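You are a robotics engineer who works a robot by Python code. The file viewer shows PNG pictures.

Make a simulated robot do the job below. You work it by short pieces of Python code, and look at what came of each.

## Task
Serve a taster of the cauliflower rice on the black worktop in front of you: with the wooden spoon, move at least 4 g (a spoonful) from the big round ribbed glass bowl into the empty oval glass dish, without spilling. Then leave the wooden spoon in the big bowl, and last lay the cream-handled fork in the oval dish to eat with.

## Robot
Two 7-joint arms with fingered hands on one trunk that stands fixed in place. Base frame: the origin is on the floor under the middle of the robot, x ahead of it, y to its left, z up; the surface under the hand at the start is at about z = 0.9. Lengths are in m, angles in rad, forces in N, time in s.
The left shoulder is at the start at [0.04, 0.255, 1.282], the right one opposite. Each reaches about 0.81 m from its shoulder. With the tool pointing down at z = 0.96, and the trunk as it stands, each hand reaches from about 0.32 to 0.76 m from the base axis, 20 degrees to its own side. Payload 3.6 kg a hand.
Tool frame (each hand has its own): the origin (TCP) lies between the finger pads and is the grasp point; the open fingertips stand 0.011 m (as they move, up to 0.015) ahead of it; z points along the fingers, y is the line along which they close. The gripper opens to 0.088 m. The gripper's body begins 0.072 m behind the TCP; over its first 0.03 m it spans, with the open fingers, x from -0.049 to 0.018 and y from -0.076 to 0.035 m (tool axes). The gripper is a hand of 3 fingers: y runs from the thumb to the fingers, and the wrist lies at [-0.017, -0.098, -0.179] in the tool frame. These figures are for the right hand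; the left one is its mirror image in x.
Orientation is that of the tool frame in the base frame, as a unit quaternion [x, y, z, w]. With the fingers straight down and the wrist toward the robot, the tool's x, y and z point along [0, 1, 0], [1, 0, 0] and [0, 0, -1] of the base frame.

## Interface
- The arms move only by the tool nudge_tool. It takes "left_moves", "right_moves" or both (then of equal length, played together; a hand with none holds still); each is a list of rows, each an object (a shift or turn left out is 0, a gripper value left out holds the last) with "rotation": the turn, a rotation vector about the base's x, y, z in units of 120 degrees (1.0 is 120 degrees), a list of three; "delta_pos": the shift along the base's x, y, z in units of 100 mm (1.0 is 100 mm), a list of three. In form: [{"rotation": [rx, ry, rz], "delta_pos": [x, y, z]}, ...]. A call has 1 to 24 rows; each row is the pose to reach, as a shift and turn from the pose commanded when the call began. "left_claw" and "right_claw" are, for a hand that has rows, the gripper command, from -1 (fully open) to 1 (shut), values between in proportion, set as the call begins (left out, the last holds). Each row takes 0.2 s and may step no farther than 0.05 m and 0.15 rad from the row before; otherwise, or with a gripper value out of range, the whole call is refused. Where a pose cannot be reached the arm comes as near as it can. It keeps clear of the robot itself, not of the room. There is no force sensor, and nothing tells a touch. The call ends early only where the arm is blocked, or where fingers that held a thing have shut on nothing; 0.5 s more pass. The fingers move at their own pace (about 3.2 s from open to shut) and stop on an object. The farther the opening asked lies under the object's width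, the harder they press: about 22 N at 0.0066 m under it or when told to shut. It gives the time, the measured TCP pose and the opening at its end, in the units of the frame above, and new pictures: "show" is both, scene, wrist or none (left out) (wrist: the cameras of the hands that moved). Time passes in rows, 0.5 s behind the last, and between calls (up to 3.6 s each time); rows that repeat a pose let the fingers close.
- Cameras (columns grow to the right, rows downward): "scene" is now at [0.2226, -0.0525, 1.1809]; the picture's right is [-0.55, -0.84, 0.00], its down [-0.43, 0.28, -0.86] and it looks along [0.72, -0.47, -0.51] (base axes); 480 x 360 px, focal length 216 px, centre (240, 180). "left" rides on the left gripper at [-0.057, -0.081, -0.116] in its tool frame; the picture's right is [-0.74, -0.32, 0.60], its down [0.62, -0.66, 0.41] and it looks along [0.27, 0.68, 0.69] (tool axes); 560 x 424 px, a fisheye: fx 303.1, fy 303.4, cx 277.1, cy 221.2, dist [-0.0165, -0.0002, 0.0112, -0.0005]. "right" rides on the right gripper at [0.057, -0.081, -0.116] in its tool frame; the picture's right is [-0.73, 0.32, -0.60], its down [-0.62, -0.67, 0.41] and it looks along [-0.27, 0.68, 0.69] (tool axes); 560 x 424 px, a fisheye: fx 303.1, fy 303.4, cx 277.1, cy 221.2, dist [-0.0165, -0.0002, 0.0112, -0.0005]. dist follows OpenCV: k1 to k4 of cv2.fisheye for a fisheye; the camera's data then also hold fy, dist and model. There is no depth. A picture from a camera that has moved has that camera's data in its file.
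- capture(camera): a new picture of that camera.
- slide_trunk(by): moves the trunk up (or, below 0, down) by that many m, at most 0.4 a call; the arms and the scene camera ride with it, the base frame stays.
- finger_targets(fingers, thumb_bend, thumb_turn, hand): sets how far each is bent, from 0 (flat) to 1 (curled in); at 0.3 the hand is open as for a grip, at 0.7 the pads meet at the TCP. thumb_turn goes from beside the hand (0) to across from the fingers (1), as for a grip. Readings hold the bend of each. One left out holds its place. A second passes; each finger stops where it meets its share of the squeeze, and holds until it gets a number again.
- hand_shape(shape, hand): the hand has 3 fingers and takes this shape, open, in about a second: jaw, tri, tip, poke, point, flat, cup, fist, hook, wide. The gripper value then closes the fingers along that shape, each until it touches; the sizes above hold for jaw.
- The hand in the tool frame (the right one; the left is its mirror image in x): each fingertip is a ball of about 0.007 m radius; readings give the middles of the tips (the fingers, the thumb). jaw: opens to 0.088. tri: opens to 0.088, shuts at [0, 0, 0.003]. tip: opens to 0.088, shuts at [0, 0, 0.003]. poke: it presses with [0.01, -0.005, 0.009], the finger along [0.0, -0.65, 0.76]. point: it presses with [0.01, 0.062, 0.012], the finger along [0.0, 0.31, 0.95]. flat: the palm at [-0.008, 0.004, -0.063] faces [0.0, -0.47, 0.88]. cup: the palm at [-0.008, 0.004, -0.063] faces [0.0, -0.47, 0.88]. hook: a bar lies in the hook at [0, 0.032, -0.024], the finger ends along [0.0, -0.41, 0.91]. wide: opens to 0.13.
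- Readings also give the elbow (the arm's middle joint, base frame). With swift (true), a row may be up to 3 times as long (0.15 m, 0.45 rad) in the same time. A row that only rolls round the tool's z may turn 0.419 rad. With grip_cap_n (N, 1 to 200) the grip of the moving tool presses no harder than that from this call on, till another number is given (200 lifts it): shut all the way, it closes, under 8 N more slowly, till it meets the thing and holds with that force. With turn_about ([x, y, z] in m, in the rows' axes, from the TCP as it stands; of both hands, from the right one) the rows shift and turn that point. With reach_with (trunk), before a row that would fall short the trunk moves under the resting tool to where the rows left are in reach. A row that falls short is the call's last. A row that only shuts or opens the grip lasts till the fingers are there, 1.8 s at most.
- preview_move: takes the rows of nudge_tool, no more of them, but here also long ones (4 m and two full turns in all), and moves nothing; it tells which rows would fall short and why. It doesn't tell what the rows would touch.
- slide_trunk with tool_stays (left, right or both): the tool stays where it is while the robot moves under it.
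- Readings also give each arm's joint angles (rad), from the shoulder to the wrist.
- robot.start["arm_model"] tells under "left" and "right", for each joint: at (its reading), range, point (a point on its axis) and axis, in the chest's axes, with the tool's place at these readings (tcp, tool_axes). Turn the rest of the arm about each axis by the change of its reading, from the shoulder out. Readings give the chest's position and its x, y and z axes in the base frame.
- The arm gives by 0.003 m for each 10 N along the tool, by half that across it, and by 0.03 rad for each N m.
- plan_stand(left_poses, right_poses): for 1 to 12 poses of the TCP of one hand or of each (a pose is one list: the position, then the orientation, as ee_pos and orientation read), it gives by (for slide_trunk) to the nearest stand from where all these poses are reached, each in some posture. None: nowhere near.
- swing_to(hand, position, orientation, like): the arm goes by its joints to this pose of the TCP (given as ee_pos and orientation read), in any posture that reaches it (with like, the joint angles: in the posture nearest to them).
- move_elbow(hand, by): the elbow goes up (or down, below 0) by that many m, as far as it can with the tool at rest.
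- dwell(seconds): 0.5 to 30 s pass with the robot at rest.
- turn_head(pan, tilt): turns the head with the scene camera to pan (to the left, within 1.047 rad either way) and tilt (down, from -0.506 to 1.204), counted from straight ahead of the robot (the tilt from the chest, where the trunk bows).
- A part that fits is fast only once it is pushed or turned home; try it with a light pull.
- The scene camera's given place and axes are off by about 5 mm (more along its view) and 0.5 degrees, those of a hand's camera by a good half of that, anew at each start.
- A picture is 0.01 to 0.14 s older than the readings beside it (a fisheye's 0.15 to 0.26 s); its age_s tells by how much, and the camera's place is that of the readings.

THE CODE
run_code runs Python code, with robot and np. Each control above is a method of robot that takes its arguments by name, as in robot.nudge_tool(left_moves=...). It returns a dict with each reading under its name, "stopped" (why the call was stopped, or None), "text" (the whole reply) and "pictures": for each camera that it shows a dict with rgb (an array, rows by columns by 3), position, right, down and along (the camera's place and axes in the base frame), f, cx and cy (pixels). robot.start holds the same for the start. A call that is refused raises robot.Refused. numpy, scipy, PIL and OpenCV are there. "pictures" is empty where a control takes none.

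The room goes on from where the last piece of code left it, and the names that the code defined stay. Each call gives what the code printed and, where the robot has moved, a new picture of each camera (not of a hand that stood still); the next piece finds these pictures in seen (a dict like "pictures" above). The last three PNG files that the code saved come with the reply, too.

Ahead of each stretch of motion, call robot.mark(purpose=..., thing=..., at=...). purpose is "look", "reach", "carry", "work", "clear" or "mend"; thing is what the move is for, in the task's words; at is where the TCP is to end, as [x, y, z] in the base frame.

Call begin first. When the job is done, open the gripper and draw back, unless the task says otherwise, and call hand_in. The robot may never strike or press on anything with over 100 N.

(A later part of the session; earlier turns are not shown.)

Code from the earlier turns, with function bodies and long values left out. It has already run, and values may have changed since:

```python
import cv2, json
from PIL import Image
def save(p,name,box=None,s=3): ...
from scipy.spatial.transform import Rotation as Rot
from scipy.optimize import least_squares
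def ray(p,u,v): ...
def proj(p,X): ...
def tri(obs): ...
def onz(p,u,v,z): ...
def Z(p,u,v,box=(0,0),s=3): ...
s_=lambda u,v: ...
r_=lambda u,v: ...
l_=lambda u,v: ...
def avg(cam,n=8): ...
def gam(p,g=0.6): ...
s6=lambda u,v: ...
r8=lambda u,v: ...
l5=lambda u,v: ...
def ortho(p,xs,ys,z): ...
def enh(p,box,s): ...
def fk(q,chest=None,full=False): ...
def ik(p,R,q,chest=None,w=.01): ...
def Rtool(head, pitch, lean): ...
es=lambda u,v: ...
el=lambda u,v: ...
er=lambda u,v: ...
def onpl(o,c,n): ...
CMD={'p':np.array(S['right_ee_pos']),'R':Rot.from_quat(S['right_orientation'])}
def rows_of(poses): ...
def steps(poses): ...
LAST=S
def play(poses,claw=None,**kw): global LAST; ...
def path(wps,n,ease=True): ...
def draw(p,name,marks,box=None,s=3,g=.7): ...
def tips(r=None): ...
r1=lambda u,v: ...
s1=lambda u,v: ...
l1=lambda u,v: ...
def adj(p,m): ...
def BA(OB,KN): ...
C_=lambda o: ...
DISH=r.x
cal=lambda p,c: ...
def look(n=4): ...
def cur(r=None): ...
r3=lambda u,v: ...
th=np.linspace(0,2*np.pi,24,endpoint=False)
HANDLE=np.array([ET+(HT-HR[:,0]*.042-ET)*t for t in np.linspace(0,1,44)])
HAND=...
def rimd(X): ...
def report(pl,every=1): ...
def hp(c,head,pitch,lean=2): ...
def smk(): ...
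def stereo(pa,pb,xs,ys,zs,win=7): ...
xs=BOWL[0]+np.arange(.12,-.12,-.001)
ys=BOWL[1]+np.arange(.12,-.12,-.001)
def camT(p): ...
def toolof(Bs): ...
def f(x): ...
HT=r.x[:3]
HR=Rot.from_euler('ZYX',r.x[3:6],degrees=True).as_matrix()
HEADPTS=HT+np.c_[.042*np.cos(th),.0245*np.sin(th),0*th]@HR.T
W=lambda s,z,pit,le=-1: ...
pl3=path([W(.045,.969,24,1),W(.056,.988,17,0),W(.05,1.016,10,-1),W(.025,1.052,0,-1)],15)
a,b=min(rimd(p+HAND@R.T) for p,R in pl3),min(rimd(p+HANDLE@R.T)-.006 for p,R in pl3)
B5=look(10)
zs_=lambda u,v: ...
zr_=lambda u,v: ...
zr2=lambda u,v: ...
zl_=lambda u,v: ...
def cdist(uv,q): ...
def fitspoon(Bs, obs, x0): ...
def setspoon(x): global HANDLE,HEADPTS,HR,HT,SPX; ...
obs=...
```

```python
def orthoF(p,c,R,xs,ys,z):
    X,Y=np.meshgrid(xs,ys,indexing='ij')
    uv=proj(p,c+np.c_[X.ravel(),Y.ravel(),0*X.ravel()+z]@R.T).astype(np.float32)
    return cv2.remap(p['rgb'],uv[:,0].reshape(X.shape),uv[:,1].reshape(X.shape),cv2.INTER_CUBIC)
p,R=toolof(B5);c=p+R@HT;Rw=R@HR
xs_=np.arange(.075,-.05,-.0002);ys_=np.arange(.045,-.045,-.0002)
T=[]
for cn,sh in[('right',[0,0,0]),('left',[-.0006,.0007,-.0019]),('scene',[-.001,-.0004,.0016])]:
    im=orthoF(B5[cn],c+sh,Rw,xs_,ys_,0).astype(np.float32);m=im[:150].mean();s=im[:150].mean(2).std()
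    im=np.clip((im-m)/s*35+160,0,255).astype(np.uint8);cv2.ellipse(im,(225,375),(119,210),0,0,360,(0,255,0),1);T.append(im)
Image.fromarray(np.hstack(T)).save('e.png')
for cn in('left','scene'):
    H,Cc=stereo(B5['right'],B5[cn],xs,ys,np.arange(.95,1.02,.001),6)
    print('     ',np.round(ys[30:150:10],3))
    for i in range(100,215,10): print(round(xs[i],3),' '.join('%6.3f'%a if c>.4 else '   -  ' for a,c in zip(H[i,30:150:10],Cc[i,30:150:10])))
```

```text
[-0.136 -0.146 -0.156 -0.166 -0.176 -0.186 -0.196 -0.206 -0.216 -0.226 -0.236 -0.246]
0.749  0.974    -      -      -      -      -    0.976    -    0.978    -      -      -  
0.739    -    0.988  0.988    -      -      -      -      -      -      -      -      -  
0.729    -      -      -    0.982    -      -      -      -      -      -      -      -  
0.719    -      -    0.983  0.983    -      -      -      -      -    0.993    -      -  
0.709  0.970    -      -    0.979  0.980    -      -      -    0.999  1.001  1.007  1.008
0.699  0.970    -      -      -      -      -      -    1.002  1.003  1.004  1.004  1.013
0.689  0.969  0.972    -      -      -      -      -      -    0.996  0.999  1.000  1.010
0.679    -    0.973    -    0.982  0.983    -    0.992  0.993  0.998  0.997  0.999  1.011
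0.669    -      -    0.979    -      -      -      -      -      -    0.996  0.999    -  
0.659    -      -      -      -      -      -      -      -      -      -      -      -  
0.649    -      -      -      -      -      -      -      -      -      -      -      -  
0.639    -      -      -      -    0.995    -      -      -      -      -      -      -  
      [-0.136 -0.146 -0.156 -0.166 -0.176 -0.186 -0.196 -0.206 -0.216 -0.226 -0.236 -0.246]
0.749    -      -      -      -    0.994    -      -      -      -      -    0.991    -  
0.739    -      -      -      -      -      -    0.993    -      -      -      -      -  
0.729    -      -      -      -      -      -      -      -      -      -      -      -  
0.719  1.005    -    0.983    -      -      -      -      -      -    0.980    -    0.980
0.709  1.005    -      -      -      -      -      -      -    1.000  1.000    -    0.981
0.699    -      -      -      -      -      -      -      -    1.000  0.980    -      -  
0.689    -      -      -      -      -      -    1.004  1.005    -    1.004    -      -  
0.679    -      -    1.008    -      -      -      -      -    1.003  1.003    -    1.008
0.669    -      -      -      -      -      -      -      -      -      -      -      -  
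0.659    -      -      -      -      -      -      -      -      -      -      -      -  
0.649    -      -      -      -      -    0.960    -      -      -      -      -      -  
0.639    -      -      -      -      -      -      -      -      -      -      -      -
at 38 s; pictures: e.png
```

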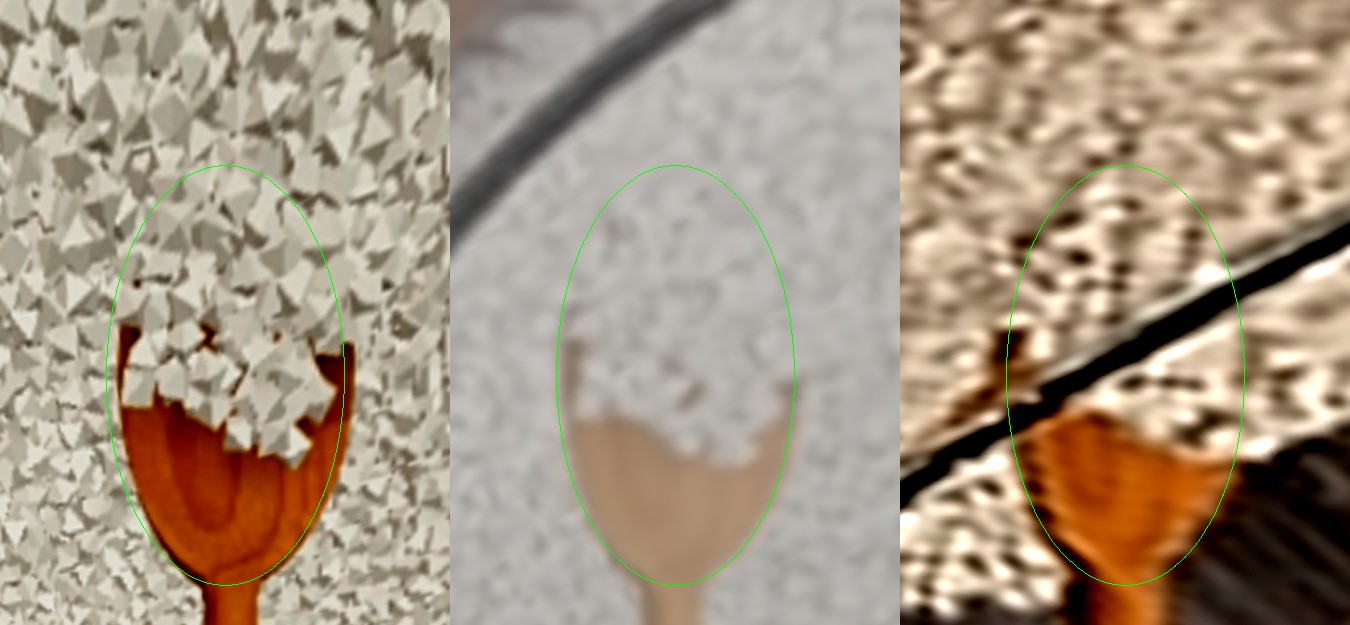

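```python
def sp(c,yaw,pit,roll=0):
    R=Rot.from_euler('ZYX',[yaw,pit,roll],degrees=True).as_matrix()@HR.T;return np.array(c)-R@HT,R
HAND=np.vstack([HAND,[[-.049,y,z] for y,z in[(.035,-.045),(.02,-.05),(0,-.06),(-.02,-.07),(-.04,-.08),(-.06,-.09),(-.08,-.1),(-.1,-.12),(.04,-.07)]],[[-.022,y,z] for y,z in[(.01,0),(.02,-.015),(.03,-.03),(-.02,0),(-.03,-.02)]]])
pl4=path([sp((.689,-.198,.982),92,30,-4),sp((.691,-.185,.984),90,21.5,-1),sp((.697,-.182,1.005),88,15),sp((.705,-.195,1.05),84,2)],20)
report(pl4,2);print(HR)
a,b=min(rimd(p+HAND@R.T) for p,R in pl4),min(rimd(p+HANDLE@R.T)-.006 for p,R in pl4);print(a,b)
p,R=pl4[-1];print('wrist',p+R@[-.017,-.098,-.179])
```

```text
0 [ 0.6952 -0.2976  1.0511] head [ 0.689  -0.2155  0.9911] low 0.965 rim: head 0.073 handle 0.046 hand 0.029 q4 0.92 q6 -1.32 e 0.000
2 [ 0.6948 -0.2946  1.0431] head [ 0.6889 -0.2098  0.987 ] low 0.962 rim: head 0.075 handle 0.041 hand 0.027 q4 0.89 q6 -1.30 e 0.000
4 [ 0.6942 -0.2909  1.0337] head [ 0.6889 -0.2026  0.9832] low 0.961 rim: head 0.076 handle 0.032 hand 0.029 q4 0.85 q6 -1.29 e 0.000
6 [ 0.6934 -0.2867  1.0251] head [ 0.6893 -0.1947  0.9815] low 0.962 rim: head 0.075 handle 0.023 hand 0.025 q4 0.80 q6 -1.27 e 0.000
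8 [ 0.6925 -0.2822  1.0177] head [ 0.6902 -0.187   0.9816] low 0.965 rim: head 0.071 handle 0.013 hand 0.012 q4 0.74 q6 -1.26 e 0.000
10 [ 0.6932 -0.2815  1.0194] head [ 0.6934 -0.1835  0.9916] low 0.978 rim: head 0.060 handle 0.009 hand 0.007 q4 0.68 q6 -1.26 e 0.000
12 [ 0.6949 -0.2818  1.0283] head [ 0.6978 -0.1818  1.0089] low 0.999 rim: head 0.047 handle 0.011 hand 0.009 q4 0.64 q6 -1.26 e 0.000
14 [ 0.6953 -0.285   1.0357] head [ 0.7007 -0.1839  1.0242] low 1.017 rim: head 0.042 handle 0.013 hand 0.011 q4 0.64 q6 -1.26 e 0.000
16 [ 0.6955 -0.2902  1.0421] head [ 0.703  -0.1887  1.0373] low 1.033 rim: head 0.046 handle 0.014 hand 0.014 q4 0.63 q6 -1.27 e 0.000
18 [ 0.6956 -0.2948  1.0469] head [ 0.7045 -0.1933  1.0469] low 1.045 rim: head 0.053 handle 0.016 hand 0.016 q4 0.62 q6 -1.27 e 0.000
19 [ 0.6956 -0.2964  1.0485] head [ 0.705 -0.195  1.05 ] low 1.049 rim: head 0.056 handle 0.017 hand 0.016 q4 0.62 q6 -1.27 e 0.000
(np.float64(0.005125400992273396), 0.04663618121852655)
every row is in reach
right fingertips at the last pose, as now bent (base frame): [[0.706, -0.29, 1.05], [0.696, -0.304, 1.04], [0.686, -0.291, 1.053]]
[[ 0.718  -0.4304  0.5471]
 [-0.2666 -0.896  -0.355 ]
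 [ 0.643   0.109  -0.7581]]
0.007107737977879766 0.008946196933149768
wrist [ 0.6104 -0.3835  1.2131]
at 42 s; pictures: scene
```

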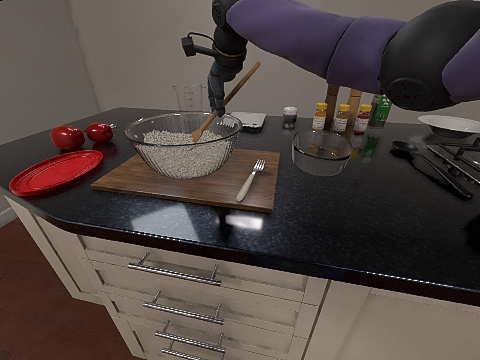

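```python
B6=look(4)
draw(B6['scene'],'s.png',smk(),(175,20,285,160),8,.55)
draw(B6['right'],'r.png',smk(),(0,130,400,400),3.5,1)
```

```text
at 46 s; pictures: s.png, r.png
```

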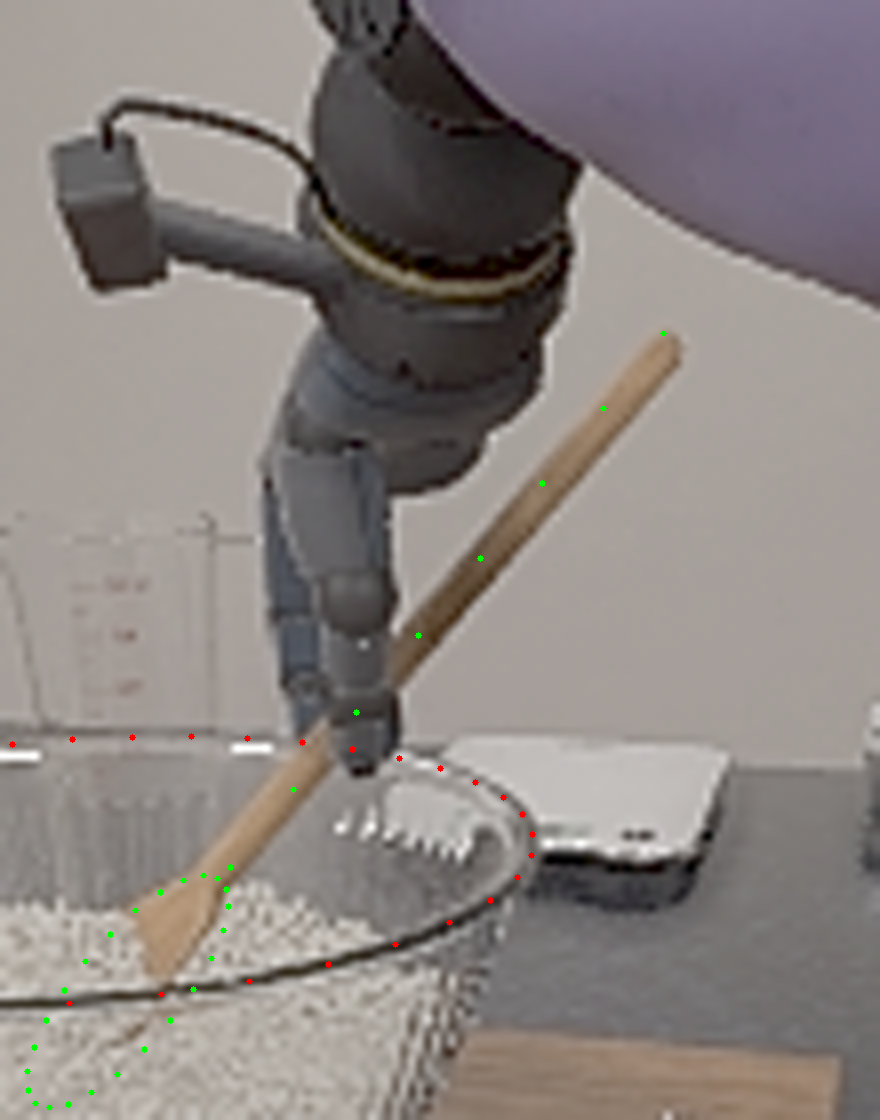

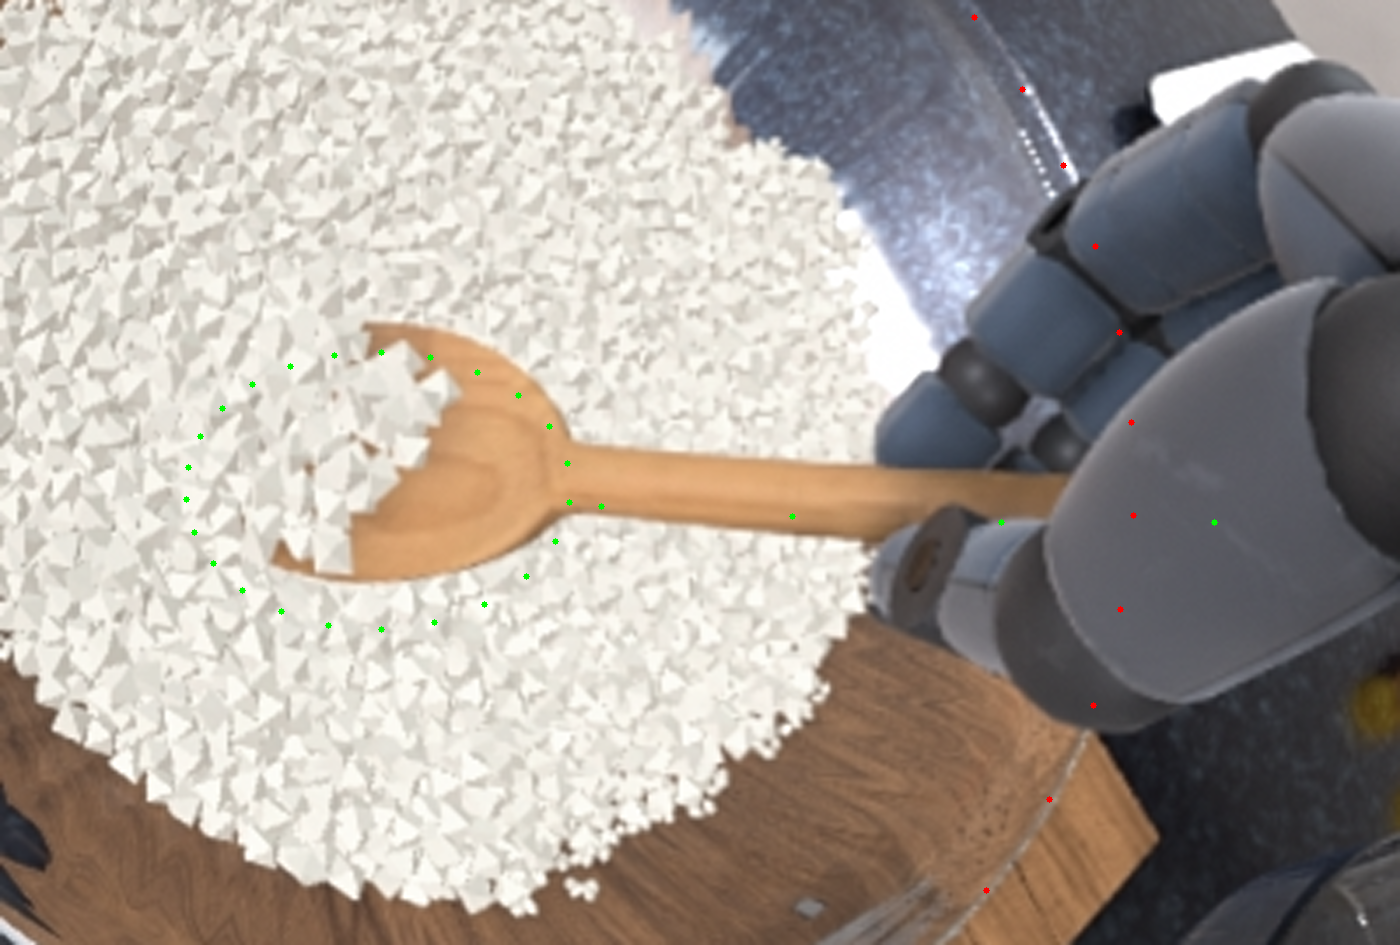

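```python
zs_=lambda u,v:Z(B6['scene'],u,v,(175,20),8)
zr_=lambda u,v:Z(B6['right'],u,v,(0,130),3.5)
obs={'scene':dict(head=[zs_(*a) for a in[(125,912),(160,888),(212,925),(180,972),(135,1027)]],axis=[zs_(*a) for a in[(220,866),(310,760),(420,647),(545,490)]],end=zs_(674,334)),
'right':dict(head=[zr_(*a) for a in[(365,323),(430,327),(490,351),(545,400),(520,543),(450,572),(370,583),(275,563)]],axis=[zr_(*a) for a in[(610,482),(730,493),(860,503)]])}
setspoon(fitspoon(B6,obs,SPX))
pl4=path([sp((.694,-.197,.984),89,29.5,-3),sp((.695,-.185,.987),88,22,-1),sp((.699,-.182,1.008),87,15),sp((.705,-.195,1.053),84,2)],18)
a,b=min(rimd(p+HAND@R.T) for p,R in pl4),min(rimd(p+HANDLE@R.T)-.006 for p,R in pl4);print(a,b,steps(pl4))
if a>.008 and b>.007 and abs(SPX[4]+39)<5 and abs(SPX[3]+19)<6 and abs(SPX[5]-174)<9 and 'every row is in reach' in robot.preview_move(right_moves=rows_of(pl4))['text']:
    robot.mark(purpose='mend',thing='wooden spoon with cauliflower rice',at=pl4[-1][0].tolist())
    r=play(pl4)
    B7=look()
    draw(B7['right'],'r.png',smk(),None,2.5,1.3);draw(B7['scene'],'s.png',smk(),(120,70,300,190),8);draw(B7['left'],'l.png',smk(),(320,0,560,240),5)
```

```text
[  0.0788  -0.0241   0.0633 -16.4692 -39.9119 174.3724  -0.      -0.0011   0.0015   0.       0.0001  -0.0002] 7.964265464790769
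world ypr [89.2656 39.6217 -4.3826] head [ 0.6958 -0.2158  0.9909]
0.012951221006328912 0.012843460443415102 (np.float64(0.005217096371760671), 0.0495710367601589)
t 53.4 stopped None pos [0.695, -0.2986, 1.0532] err [ 0.0006 -0.0002  0.001 ] rot [-0.0001 -0.0002 -0.0055] w 0.0035 tips [[0.0095, 0.0071, 0.004], [-0.0108, 0.0069, 0.0027], [0.0011, -0.0112, 0.0028]] q [1.122, 0.358, -0.271, 0.798, 0.778, -1.267, 0.557] elbow [0.3124, -0.3551, 1.1647]
at 54 s; pictures: scene, right, r.png, s.png, l.png
```

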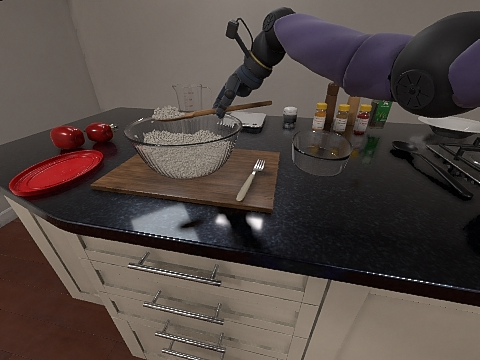

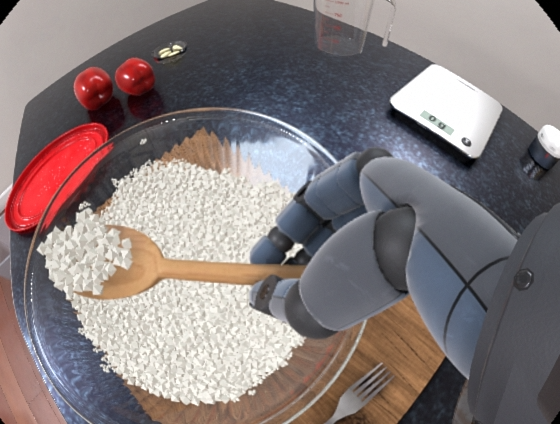

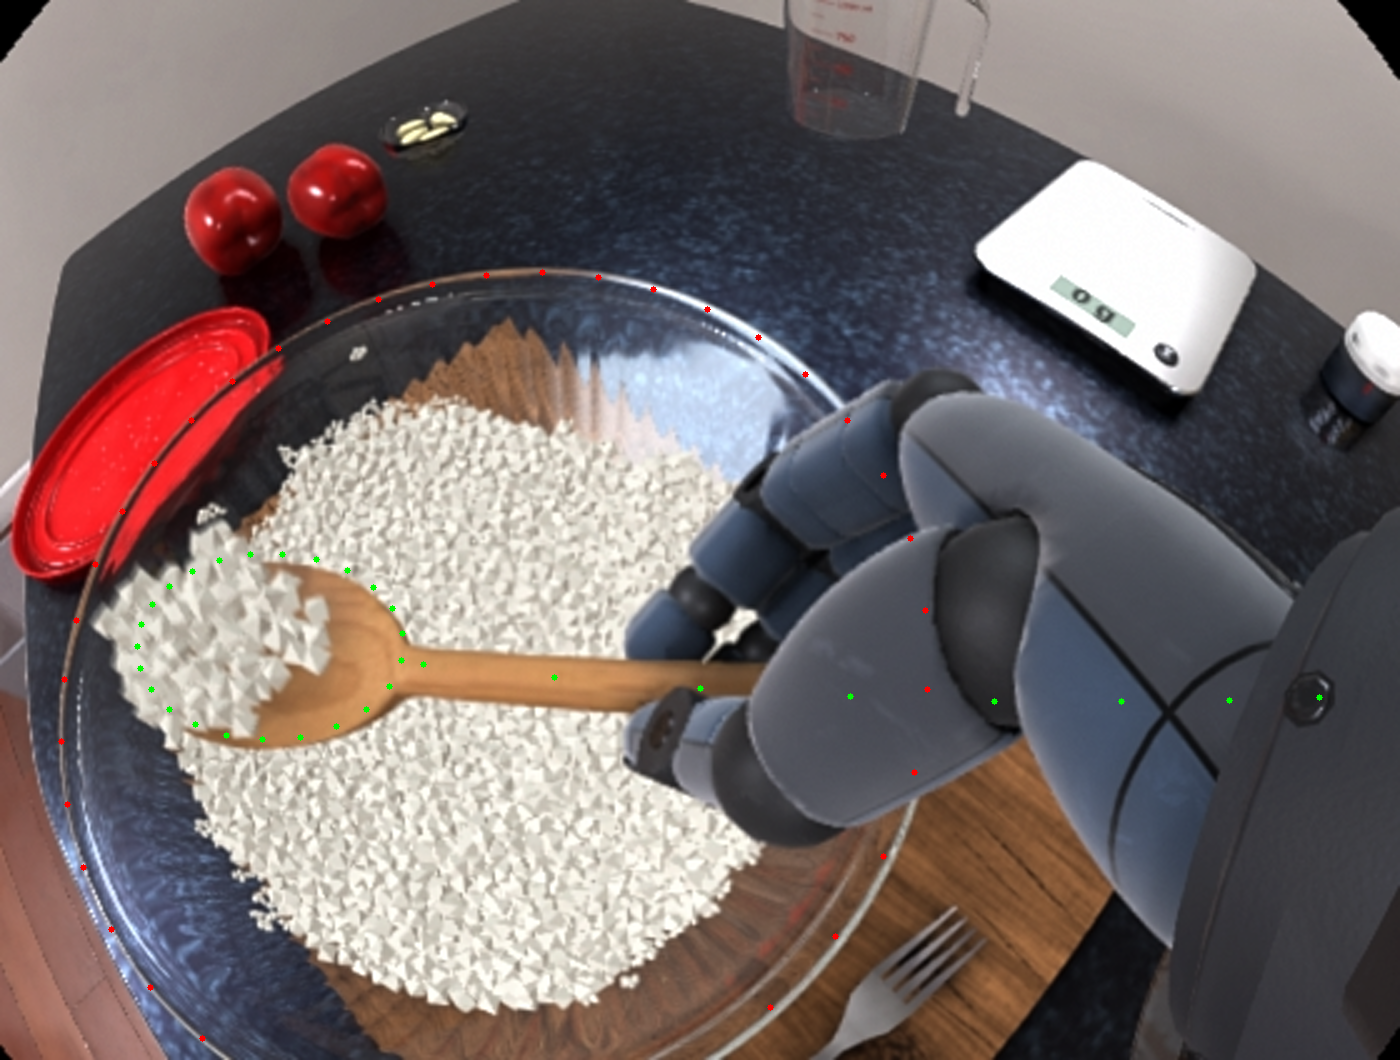

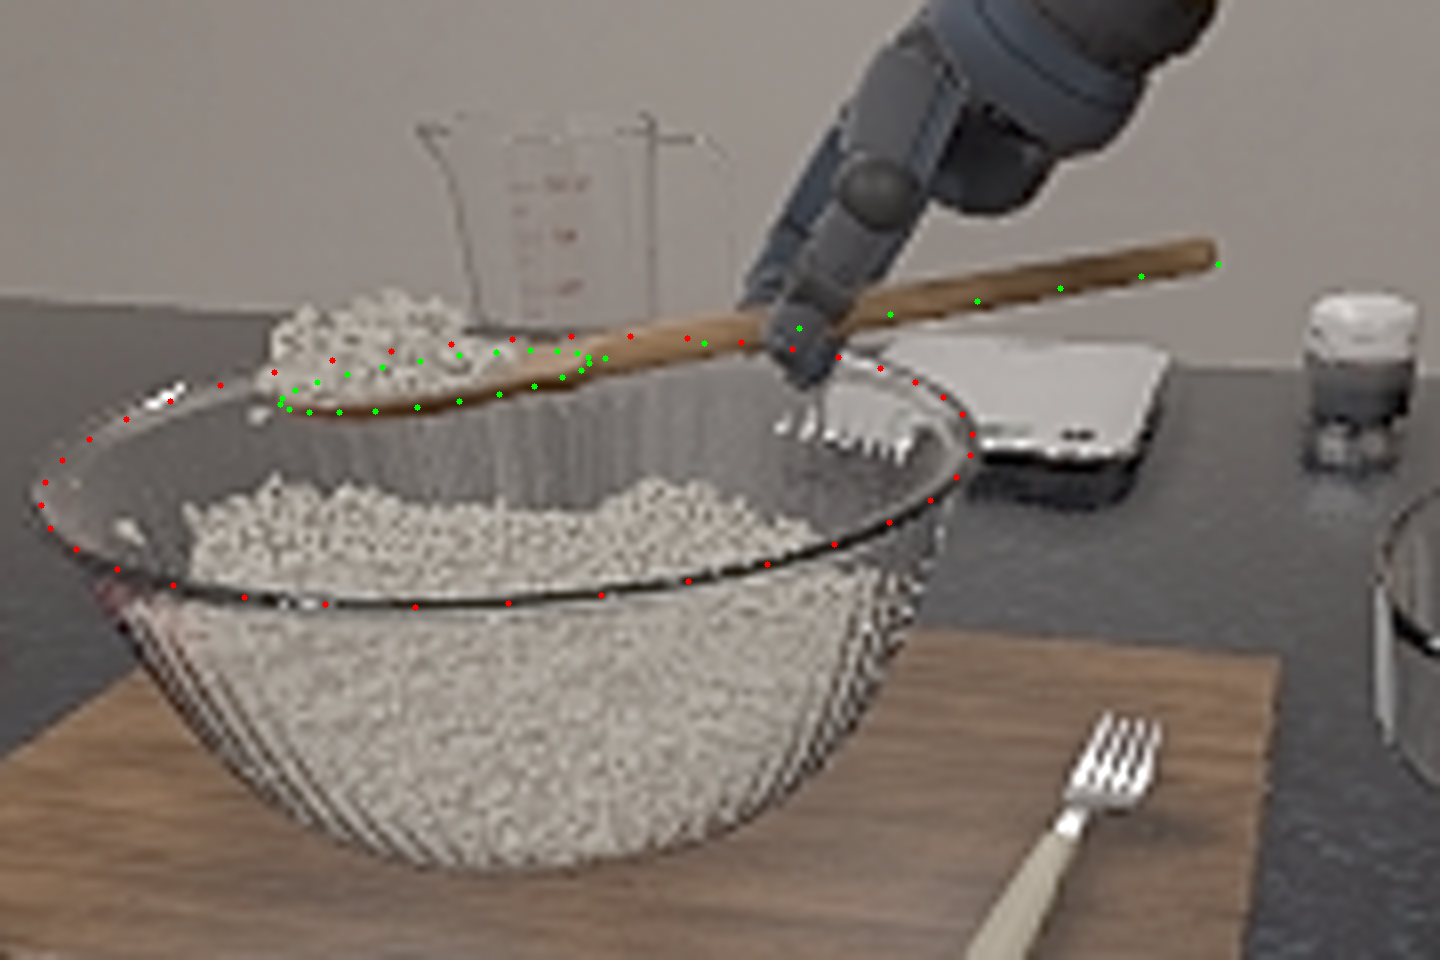

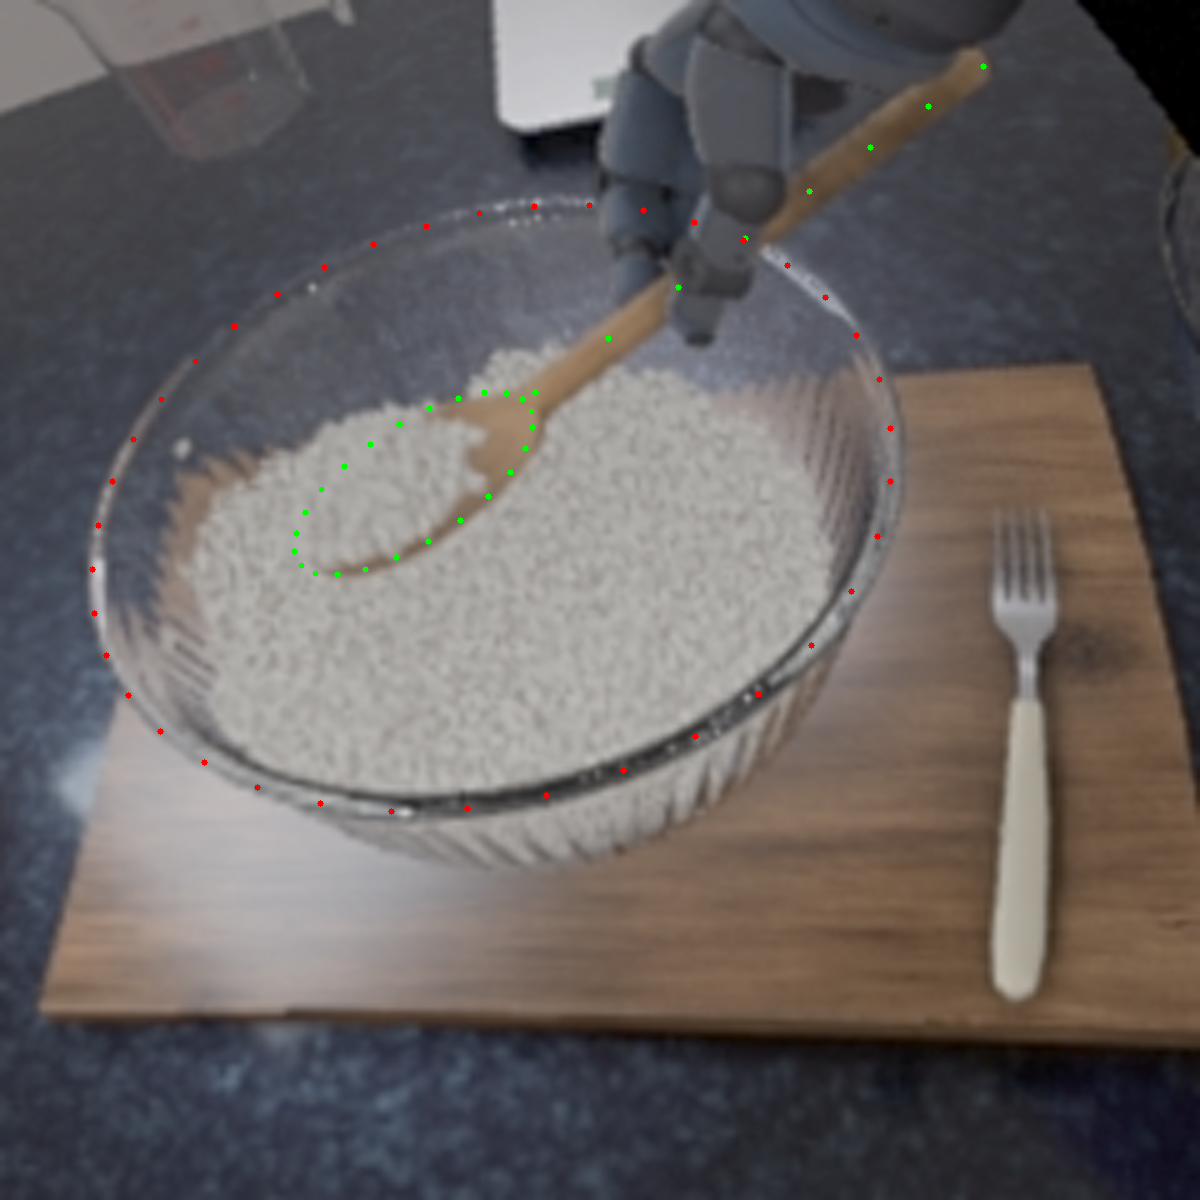

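```python
L=[robot.capture(camera='right')['pictures']['right'] for i in range(3)]
Image.fromarray(cv2.resize(np.vstack([l['rgb'][190:330,20:340] for l in [seen['right']]+L[::2]]),None,fx=3,fy=3,interpolation=cv2.INTER_CUBIC)).save('r.png')
DC=np.array([.583,-.551,0]);hd=np.array([np.cos(np.radians(62)),np.sin(np.radians(62)),0])
pl5=path([sp((.70,-.225,1.075),83,-3),sp((.645,-.40,1.072),73,-3),sp(DC-.01*hd+[0,0,1.005],62,0)],24)
report(pl5,3)
sv=dict(CMD);CMD['p'],CMD['R']=pl5[-1][0],Rot.from_matrix(pl5[-1][1])
pl6=path([sp(DC-.03*hd+[0,0,.98],62,30),sp(DC-.02*hd+[0,0,.985],62,70)],16);CMD.update(sv)
print(robot.preview_move(right_moves=rows_of(pl5[2::3]+pl6))['text']);print(pl6[-1])
```

```text
0 [ 0.6931 -0.3048  1.0558] head [ 0.7041 -0.2015  1.0586] low 1.058 rim: head 0.065 handle 0.022 hand 0.019 q4 0.73 q6 -1.25 e 0.000
3 [ 0.685  -0.337   1.0652] head [ 0.6983 -0.2345  1.075 ] low 1.073 rim: head 0.079 handle 0.030 hand 0.011 q4 0.73 q6 -1.28 e 0.000
6 [ 0.6676 -0.3855  1.0648] head [ 0.6859 -0.2837  1.0746] low 1.072 rim: head 0.045 handle 0.032 hand 0.041 q4 0.79 q6 -1.31 e 0.000
9 [ 0.6416 -0.444   1.0638] head [ 0.6659 -0.3434  1.0736] low 1.071 rim: head 0.042 handle 0.049 hand 0.084 q4 0.84 q6 -1.33 e 0.000
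12 [ 0.6127 -0.5038  1.0619] head [ 0.6432 -0.4049  1.0716] low 1.069 rim: head 0.048 handle 0.104 hand 0.146 q4 0.84 q6 -1.35 e 0.000
15 [ 0.5844 -0.5587  1.0497] head [ 0.6215 -0.462   1.0574] low 1.056 rim: head 0.086 handle 0.160 hand 0.204 q4 0.80 q6 -1.32 e 0.000
18 [ 0.5583 -0.605   1.0284] head [ 0.6011 -0.5105  1.0345] low 1.034 rim: head 0.133 handle 0.211 hand 0.255 q4 0.70 q6 -1.28 e 0.000
21 [ 0.5382 -0.6384  1.0089] head [ 0.585  -0.5458  1.0138] low 1.014 rim: head 0.172 handle 0.250 hand 0.293 q4 0.58 q6 -1.23 e 0.000
23 [ 0.5298 -0.6516  1.0006] head [ 0.5783 -0.5598  1.005 ] low 1.005 rim: head 0.189 handle 0.266 hand 0.308 q4 0.51 q6 -1.20 e 0.000
(np.float64(0.022444993790894787), 0.0326250168765907)
every row is in reach
right fingertips at the last pose, as now bent (base frame): [[0.542, -0.65, 1.004], [0.529, -0.659, 0.992], [0.522, -0.644, 1.003]]
every row is in reach
right fingertips at the last pose, as now bent (base frame): [[0.566, -0.605, 1.076], [0.552, -0.616, 1.086], [0.547, -0.597, 1.079]]
(array([ 0.5553, -0.6038,  1.0811]), array([[ 0.6784,  0.6706, -0.3001],
       [ 0.5463, -0.7335, -0.4043],
       [-0.4913,  0.1103, -0.864 ]]))
at 54 s; pictures: scene, r.png
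```

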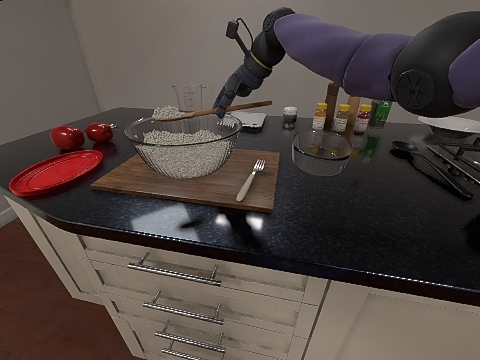

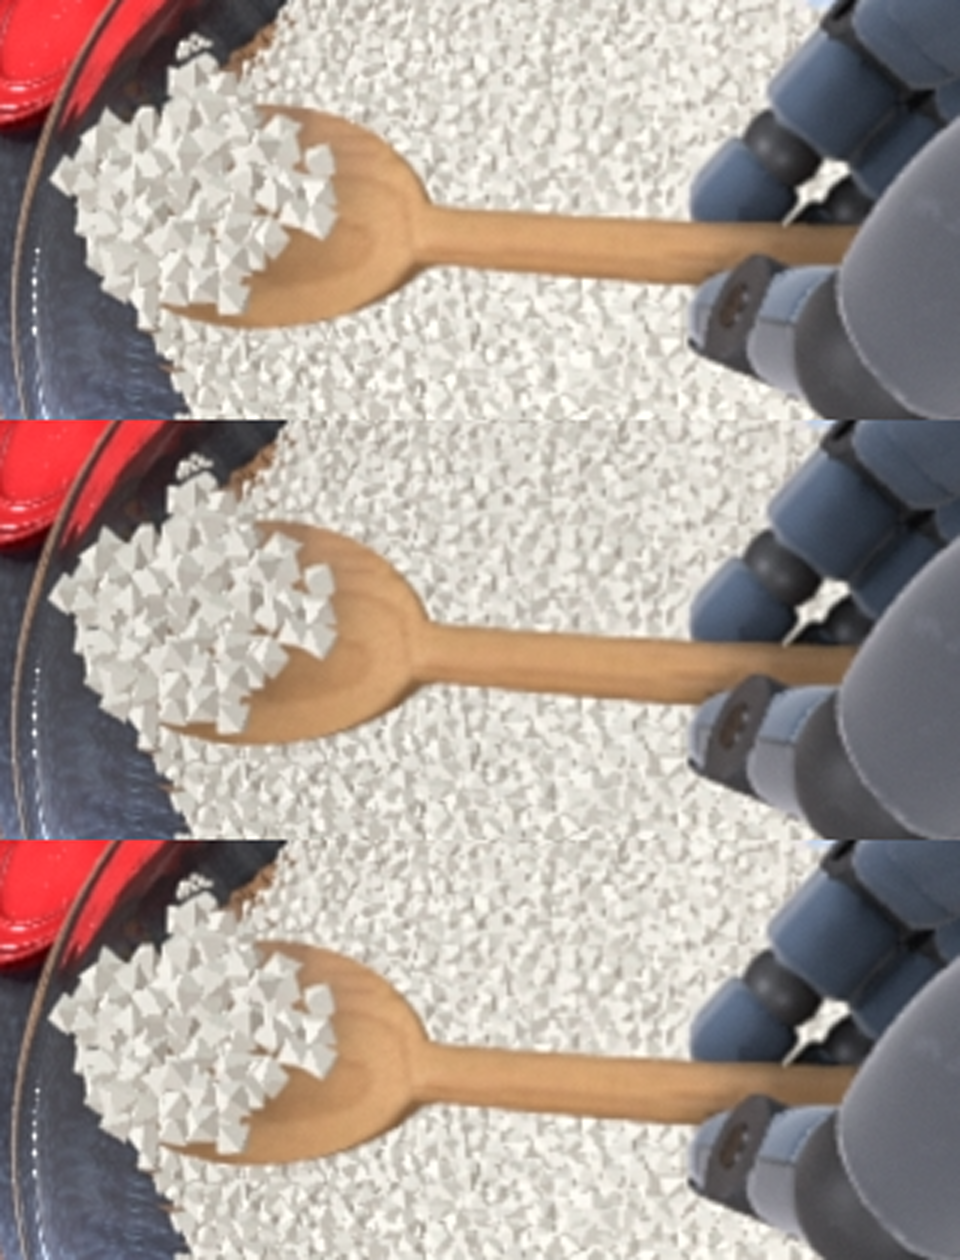

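```python
pl5=path([sp((.70,-.222,1.08),83,-2),sp((.645,-.40,1.072),73,-2),sp(DC-.015*hd+[0,0,1.005],62,1)],24)
print(min(rimd(p+HAND@R.T) for p,R in pl5))
robot.mark(purpose='carry',thing='spoonful of cauliflower rice',at=pl5[-1][0].tolist())
r=play(pl5)
B8=look()
def dmk():
    tt=np.linspace(0,2*np.pi,40);c,s=np.cos(DISH[5]),np.sin(DISH[5])
    a=DISH[3]*np.cos(tt);b=DISH[4]*np.sin(tt)
    return [(np.c_[DISH[0]+a*c-b*s,DISH[1]+a*s+b*c,0*tt+DISH[2]],(255,0,255)),([[DISH[0],DISH[1],.908]],(255,255,0))]
draw(B8['right'],'r.png',smk()+dmk(),None,2.5,.9);draw(B8['scene'],'s.png',smk()+dmk(),(180,50,450,230),5.5)
```

```text
0.01794554831889876
t 59.4 stopped None pos [0.5279, -0.6577, 1.0043] err [ 0.0005 -0.0016  0.0019] rot [0.0044 0.0042 0.0036] w 0.0035 tips [[0.0095, 0.0071, 0.004], [-0.0108, 0.0069, 0.0027], [0.0011, -0.0112, 0.0028]] q [0.88, 0.899, 0.07, 0.559, 1.047, -1.218, 0.171] elbow [0.2015, -0.5004, 1.1714]
at 59 s; pictures: scene, right, r.png, s.png
```

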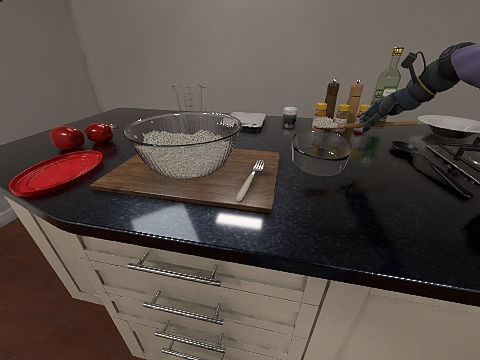

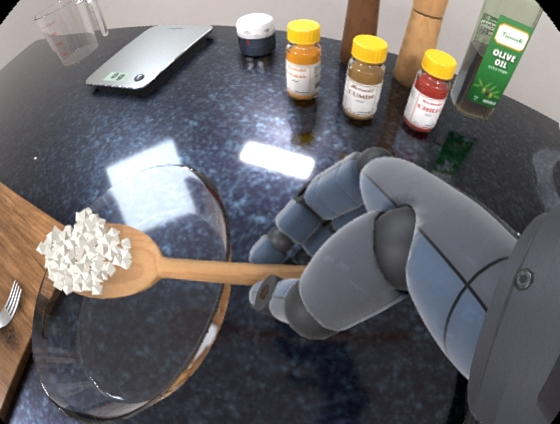

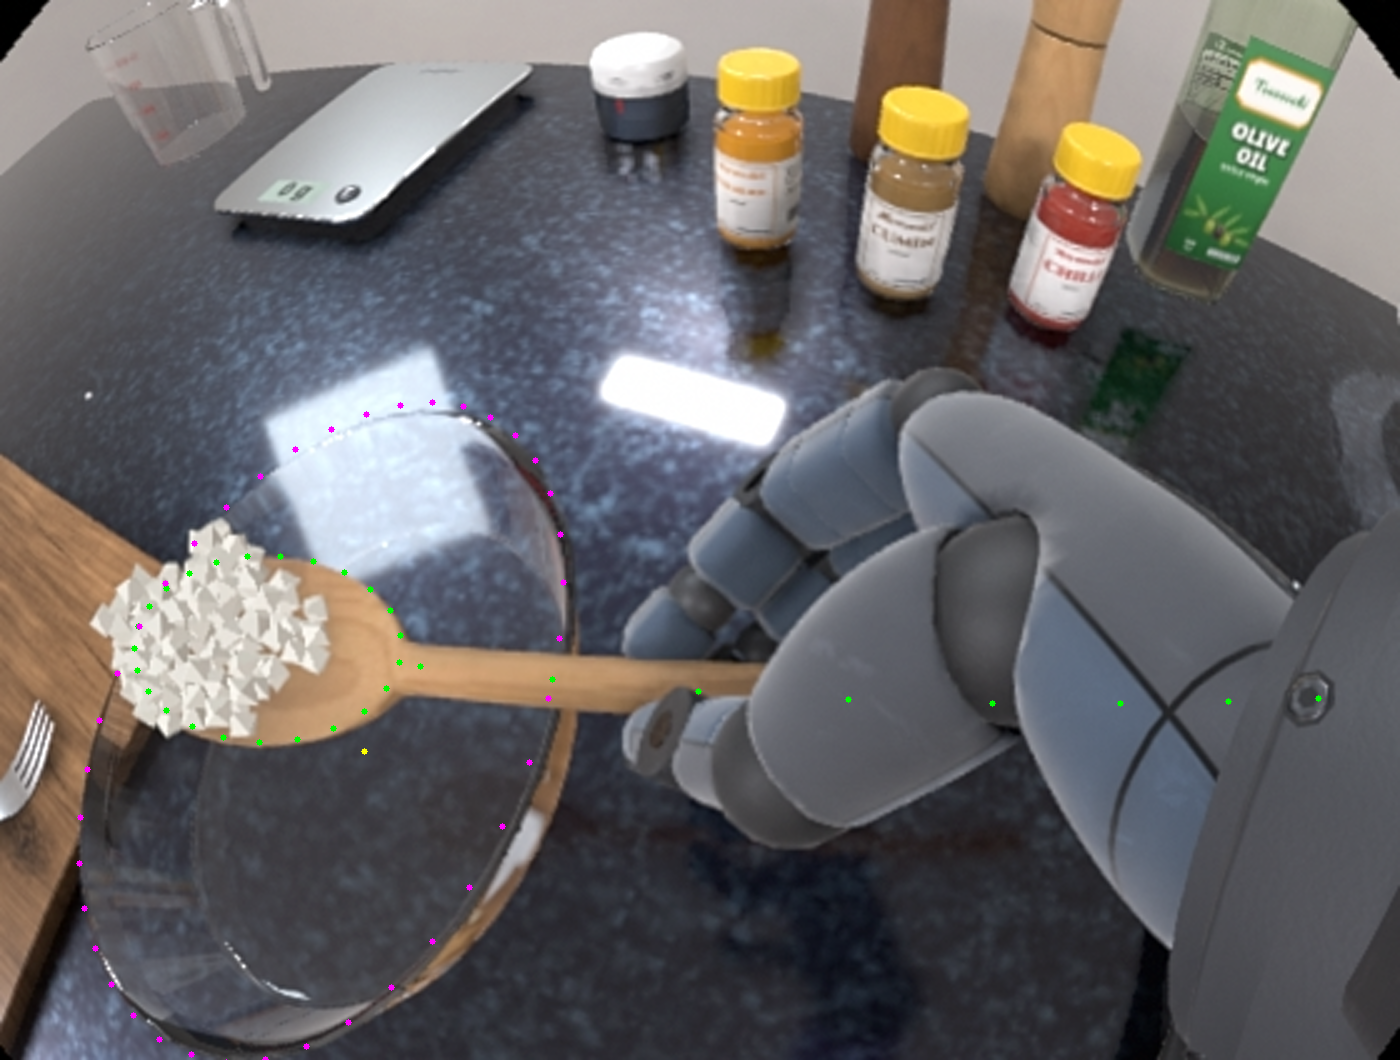

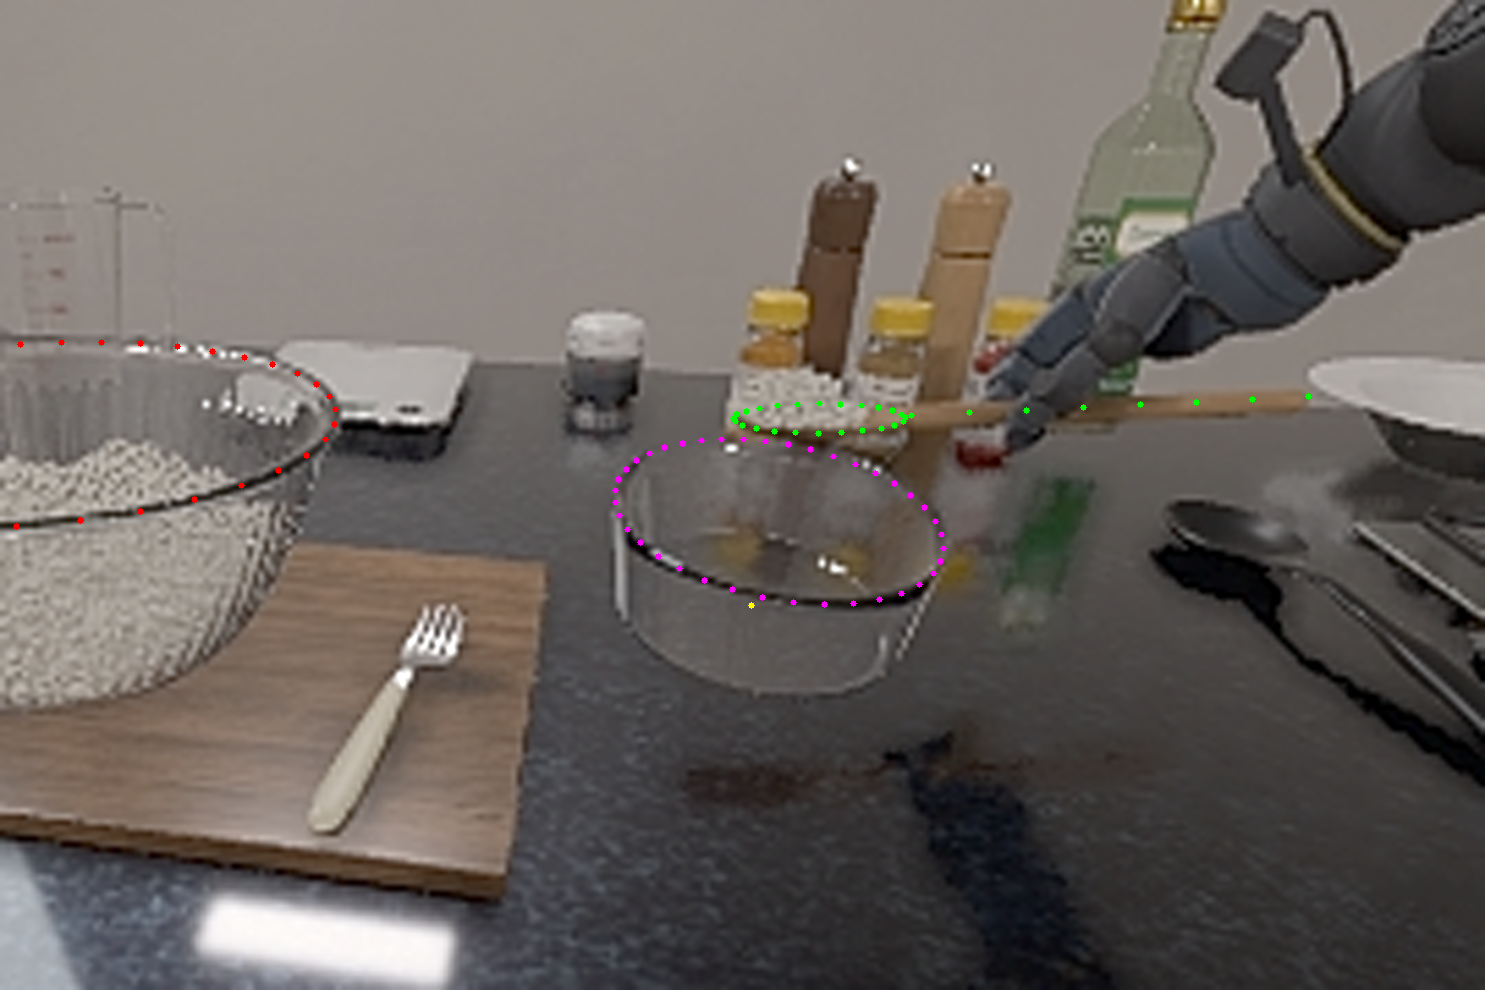

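```python
pl6=path([sp(DC-.03*hd+[0,0,.976],62,28),sp(DC-.027*hd+[0,0,.973],62,50),sp(DC-.018*hd+[0,0,.982],62,72)],16)
DR=dmk()[0][0];tt=np.linspace(0,2*np.pi,400);c,s=np.cos(DISH[5]),np.sin(DISH[5]);a=DISH[3]*np.cos(tt);b=DISH[4]*np.sin(tt)
DR=np.c_[DISH[0]+a*c-b*s,DISH[1]+a*s+b*c,0*tt+DISH[2]]
dd=lambda X:np.linalg.norm(X[:,None]-DR[None],axis=2).min()-.003
cl=[min(dd(p+Q@R.T) for p,R in pl6) for Q in(HEADPTS,HANDLE,HAND)];print(cl,steps(pl6))
if min(cl)>.01 and 'every row is in reach' in robot.preview_move(right_moves=rows_of(pl6))['text']:
    robot.mark(purpose='work',thing='cauliflower rice into the oval dish',at=pl6[-1][0].tolist())
    r=play(pl6)
    B9=look()
    draw(B9['right'],'r.png',[],None,2.5,.9);draw(B9['scene'],'s.png',smk(),(180,50,450,230),5.5)
```

```text
[np.float64(0.030033905235425356), np.float64(0.03180091028421563), np.float64(0.04469406847620143)] (np.float64(0.01238292789228152), 0.10222661023357123)
t 63.0 stopped None pos [0.5568, -0.5985, 1.0813] err [-0.001   0.0006  0.0019] rot [-0.0028 -0.0015  0.0009] w 0.0035 tips [[0.0095, 0.0071, 0.004], [-0.0108, 0.0069, 0.0027], [0.0011, -0.0112, 0.0028]] q [1.049, 0.791, -0.648, 1.159, 0.072, -1.649, 0.613] elbow [0.2453, -0.4619, 1.1752]
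at 63 s; pictures: scene, right, r.png, s.png
```

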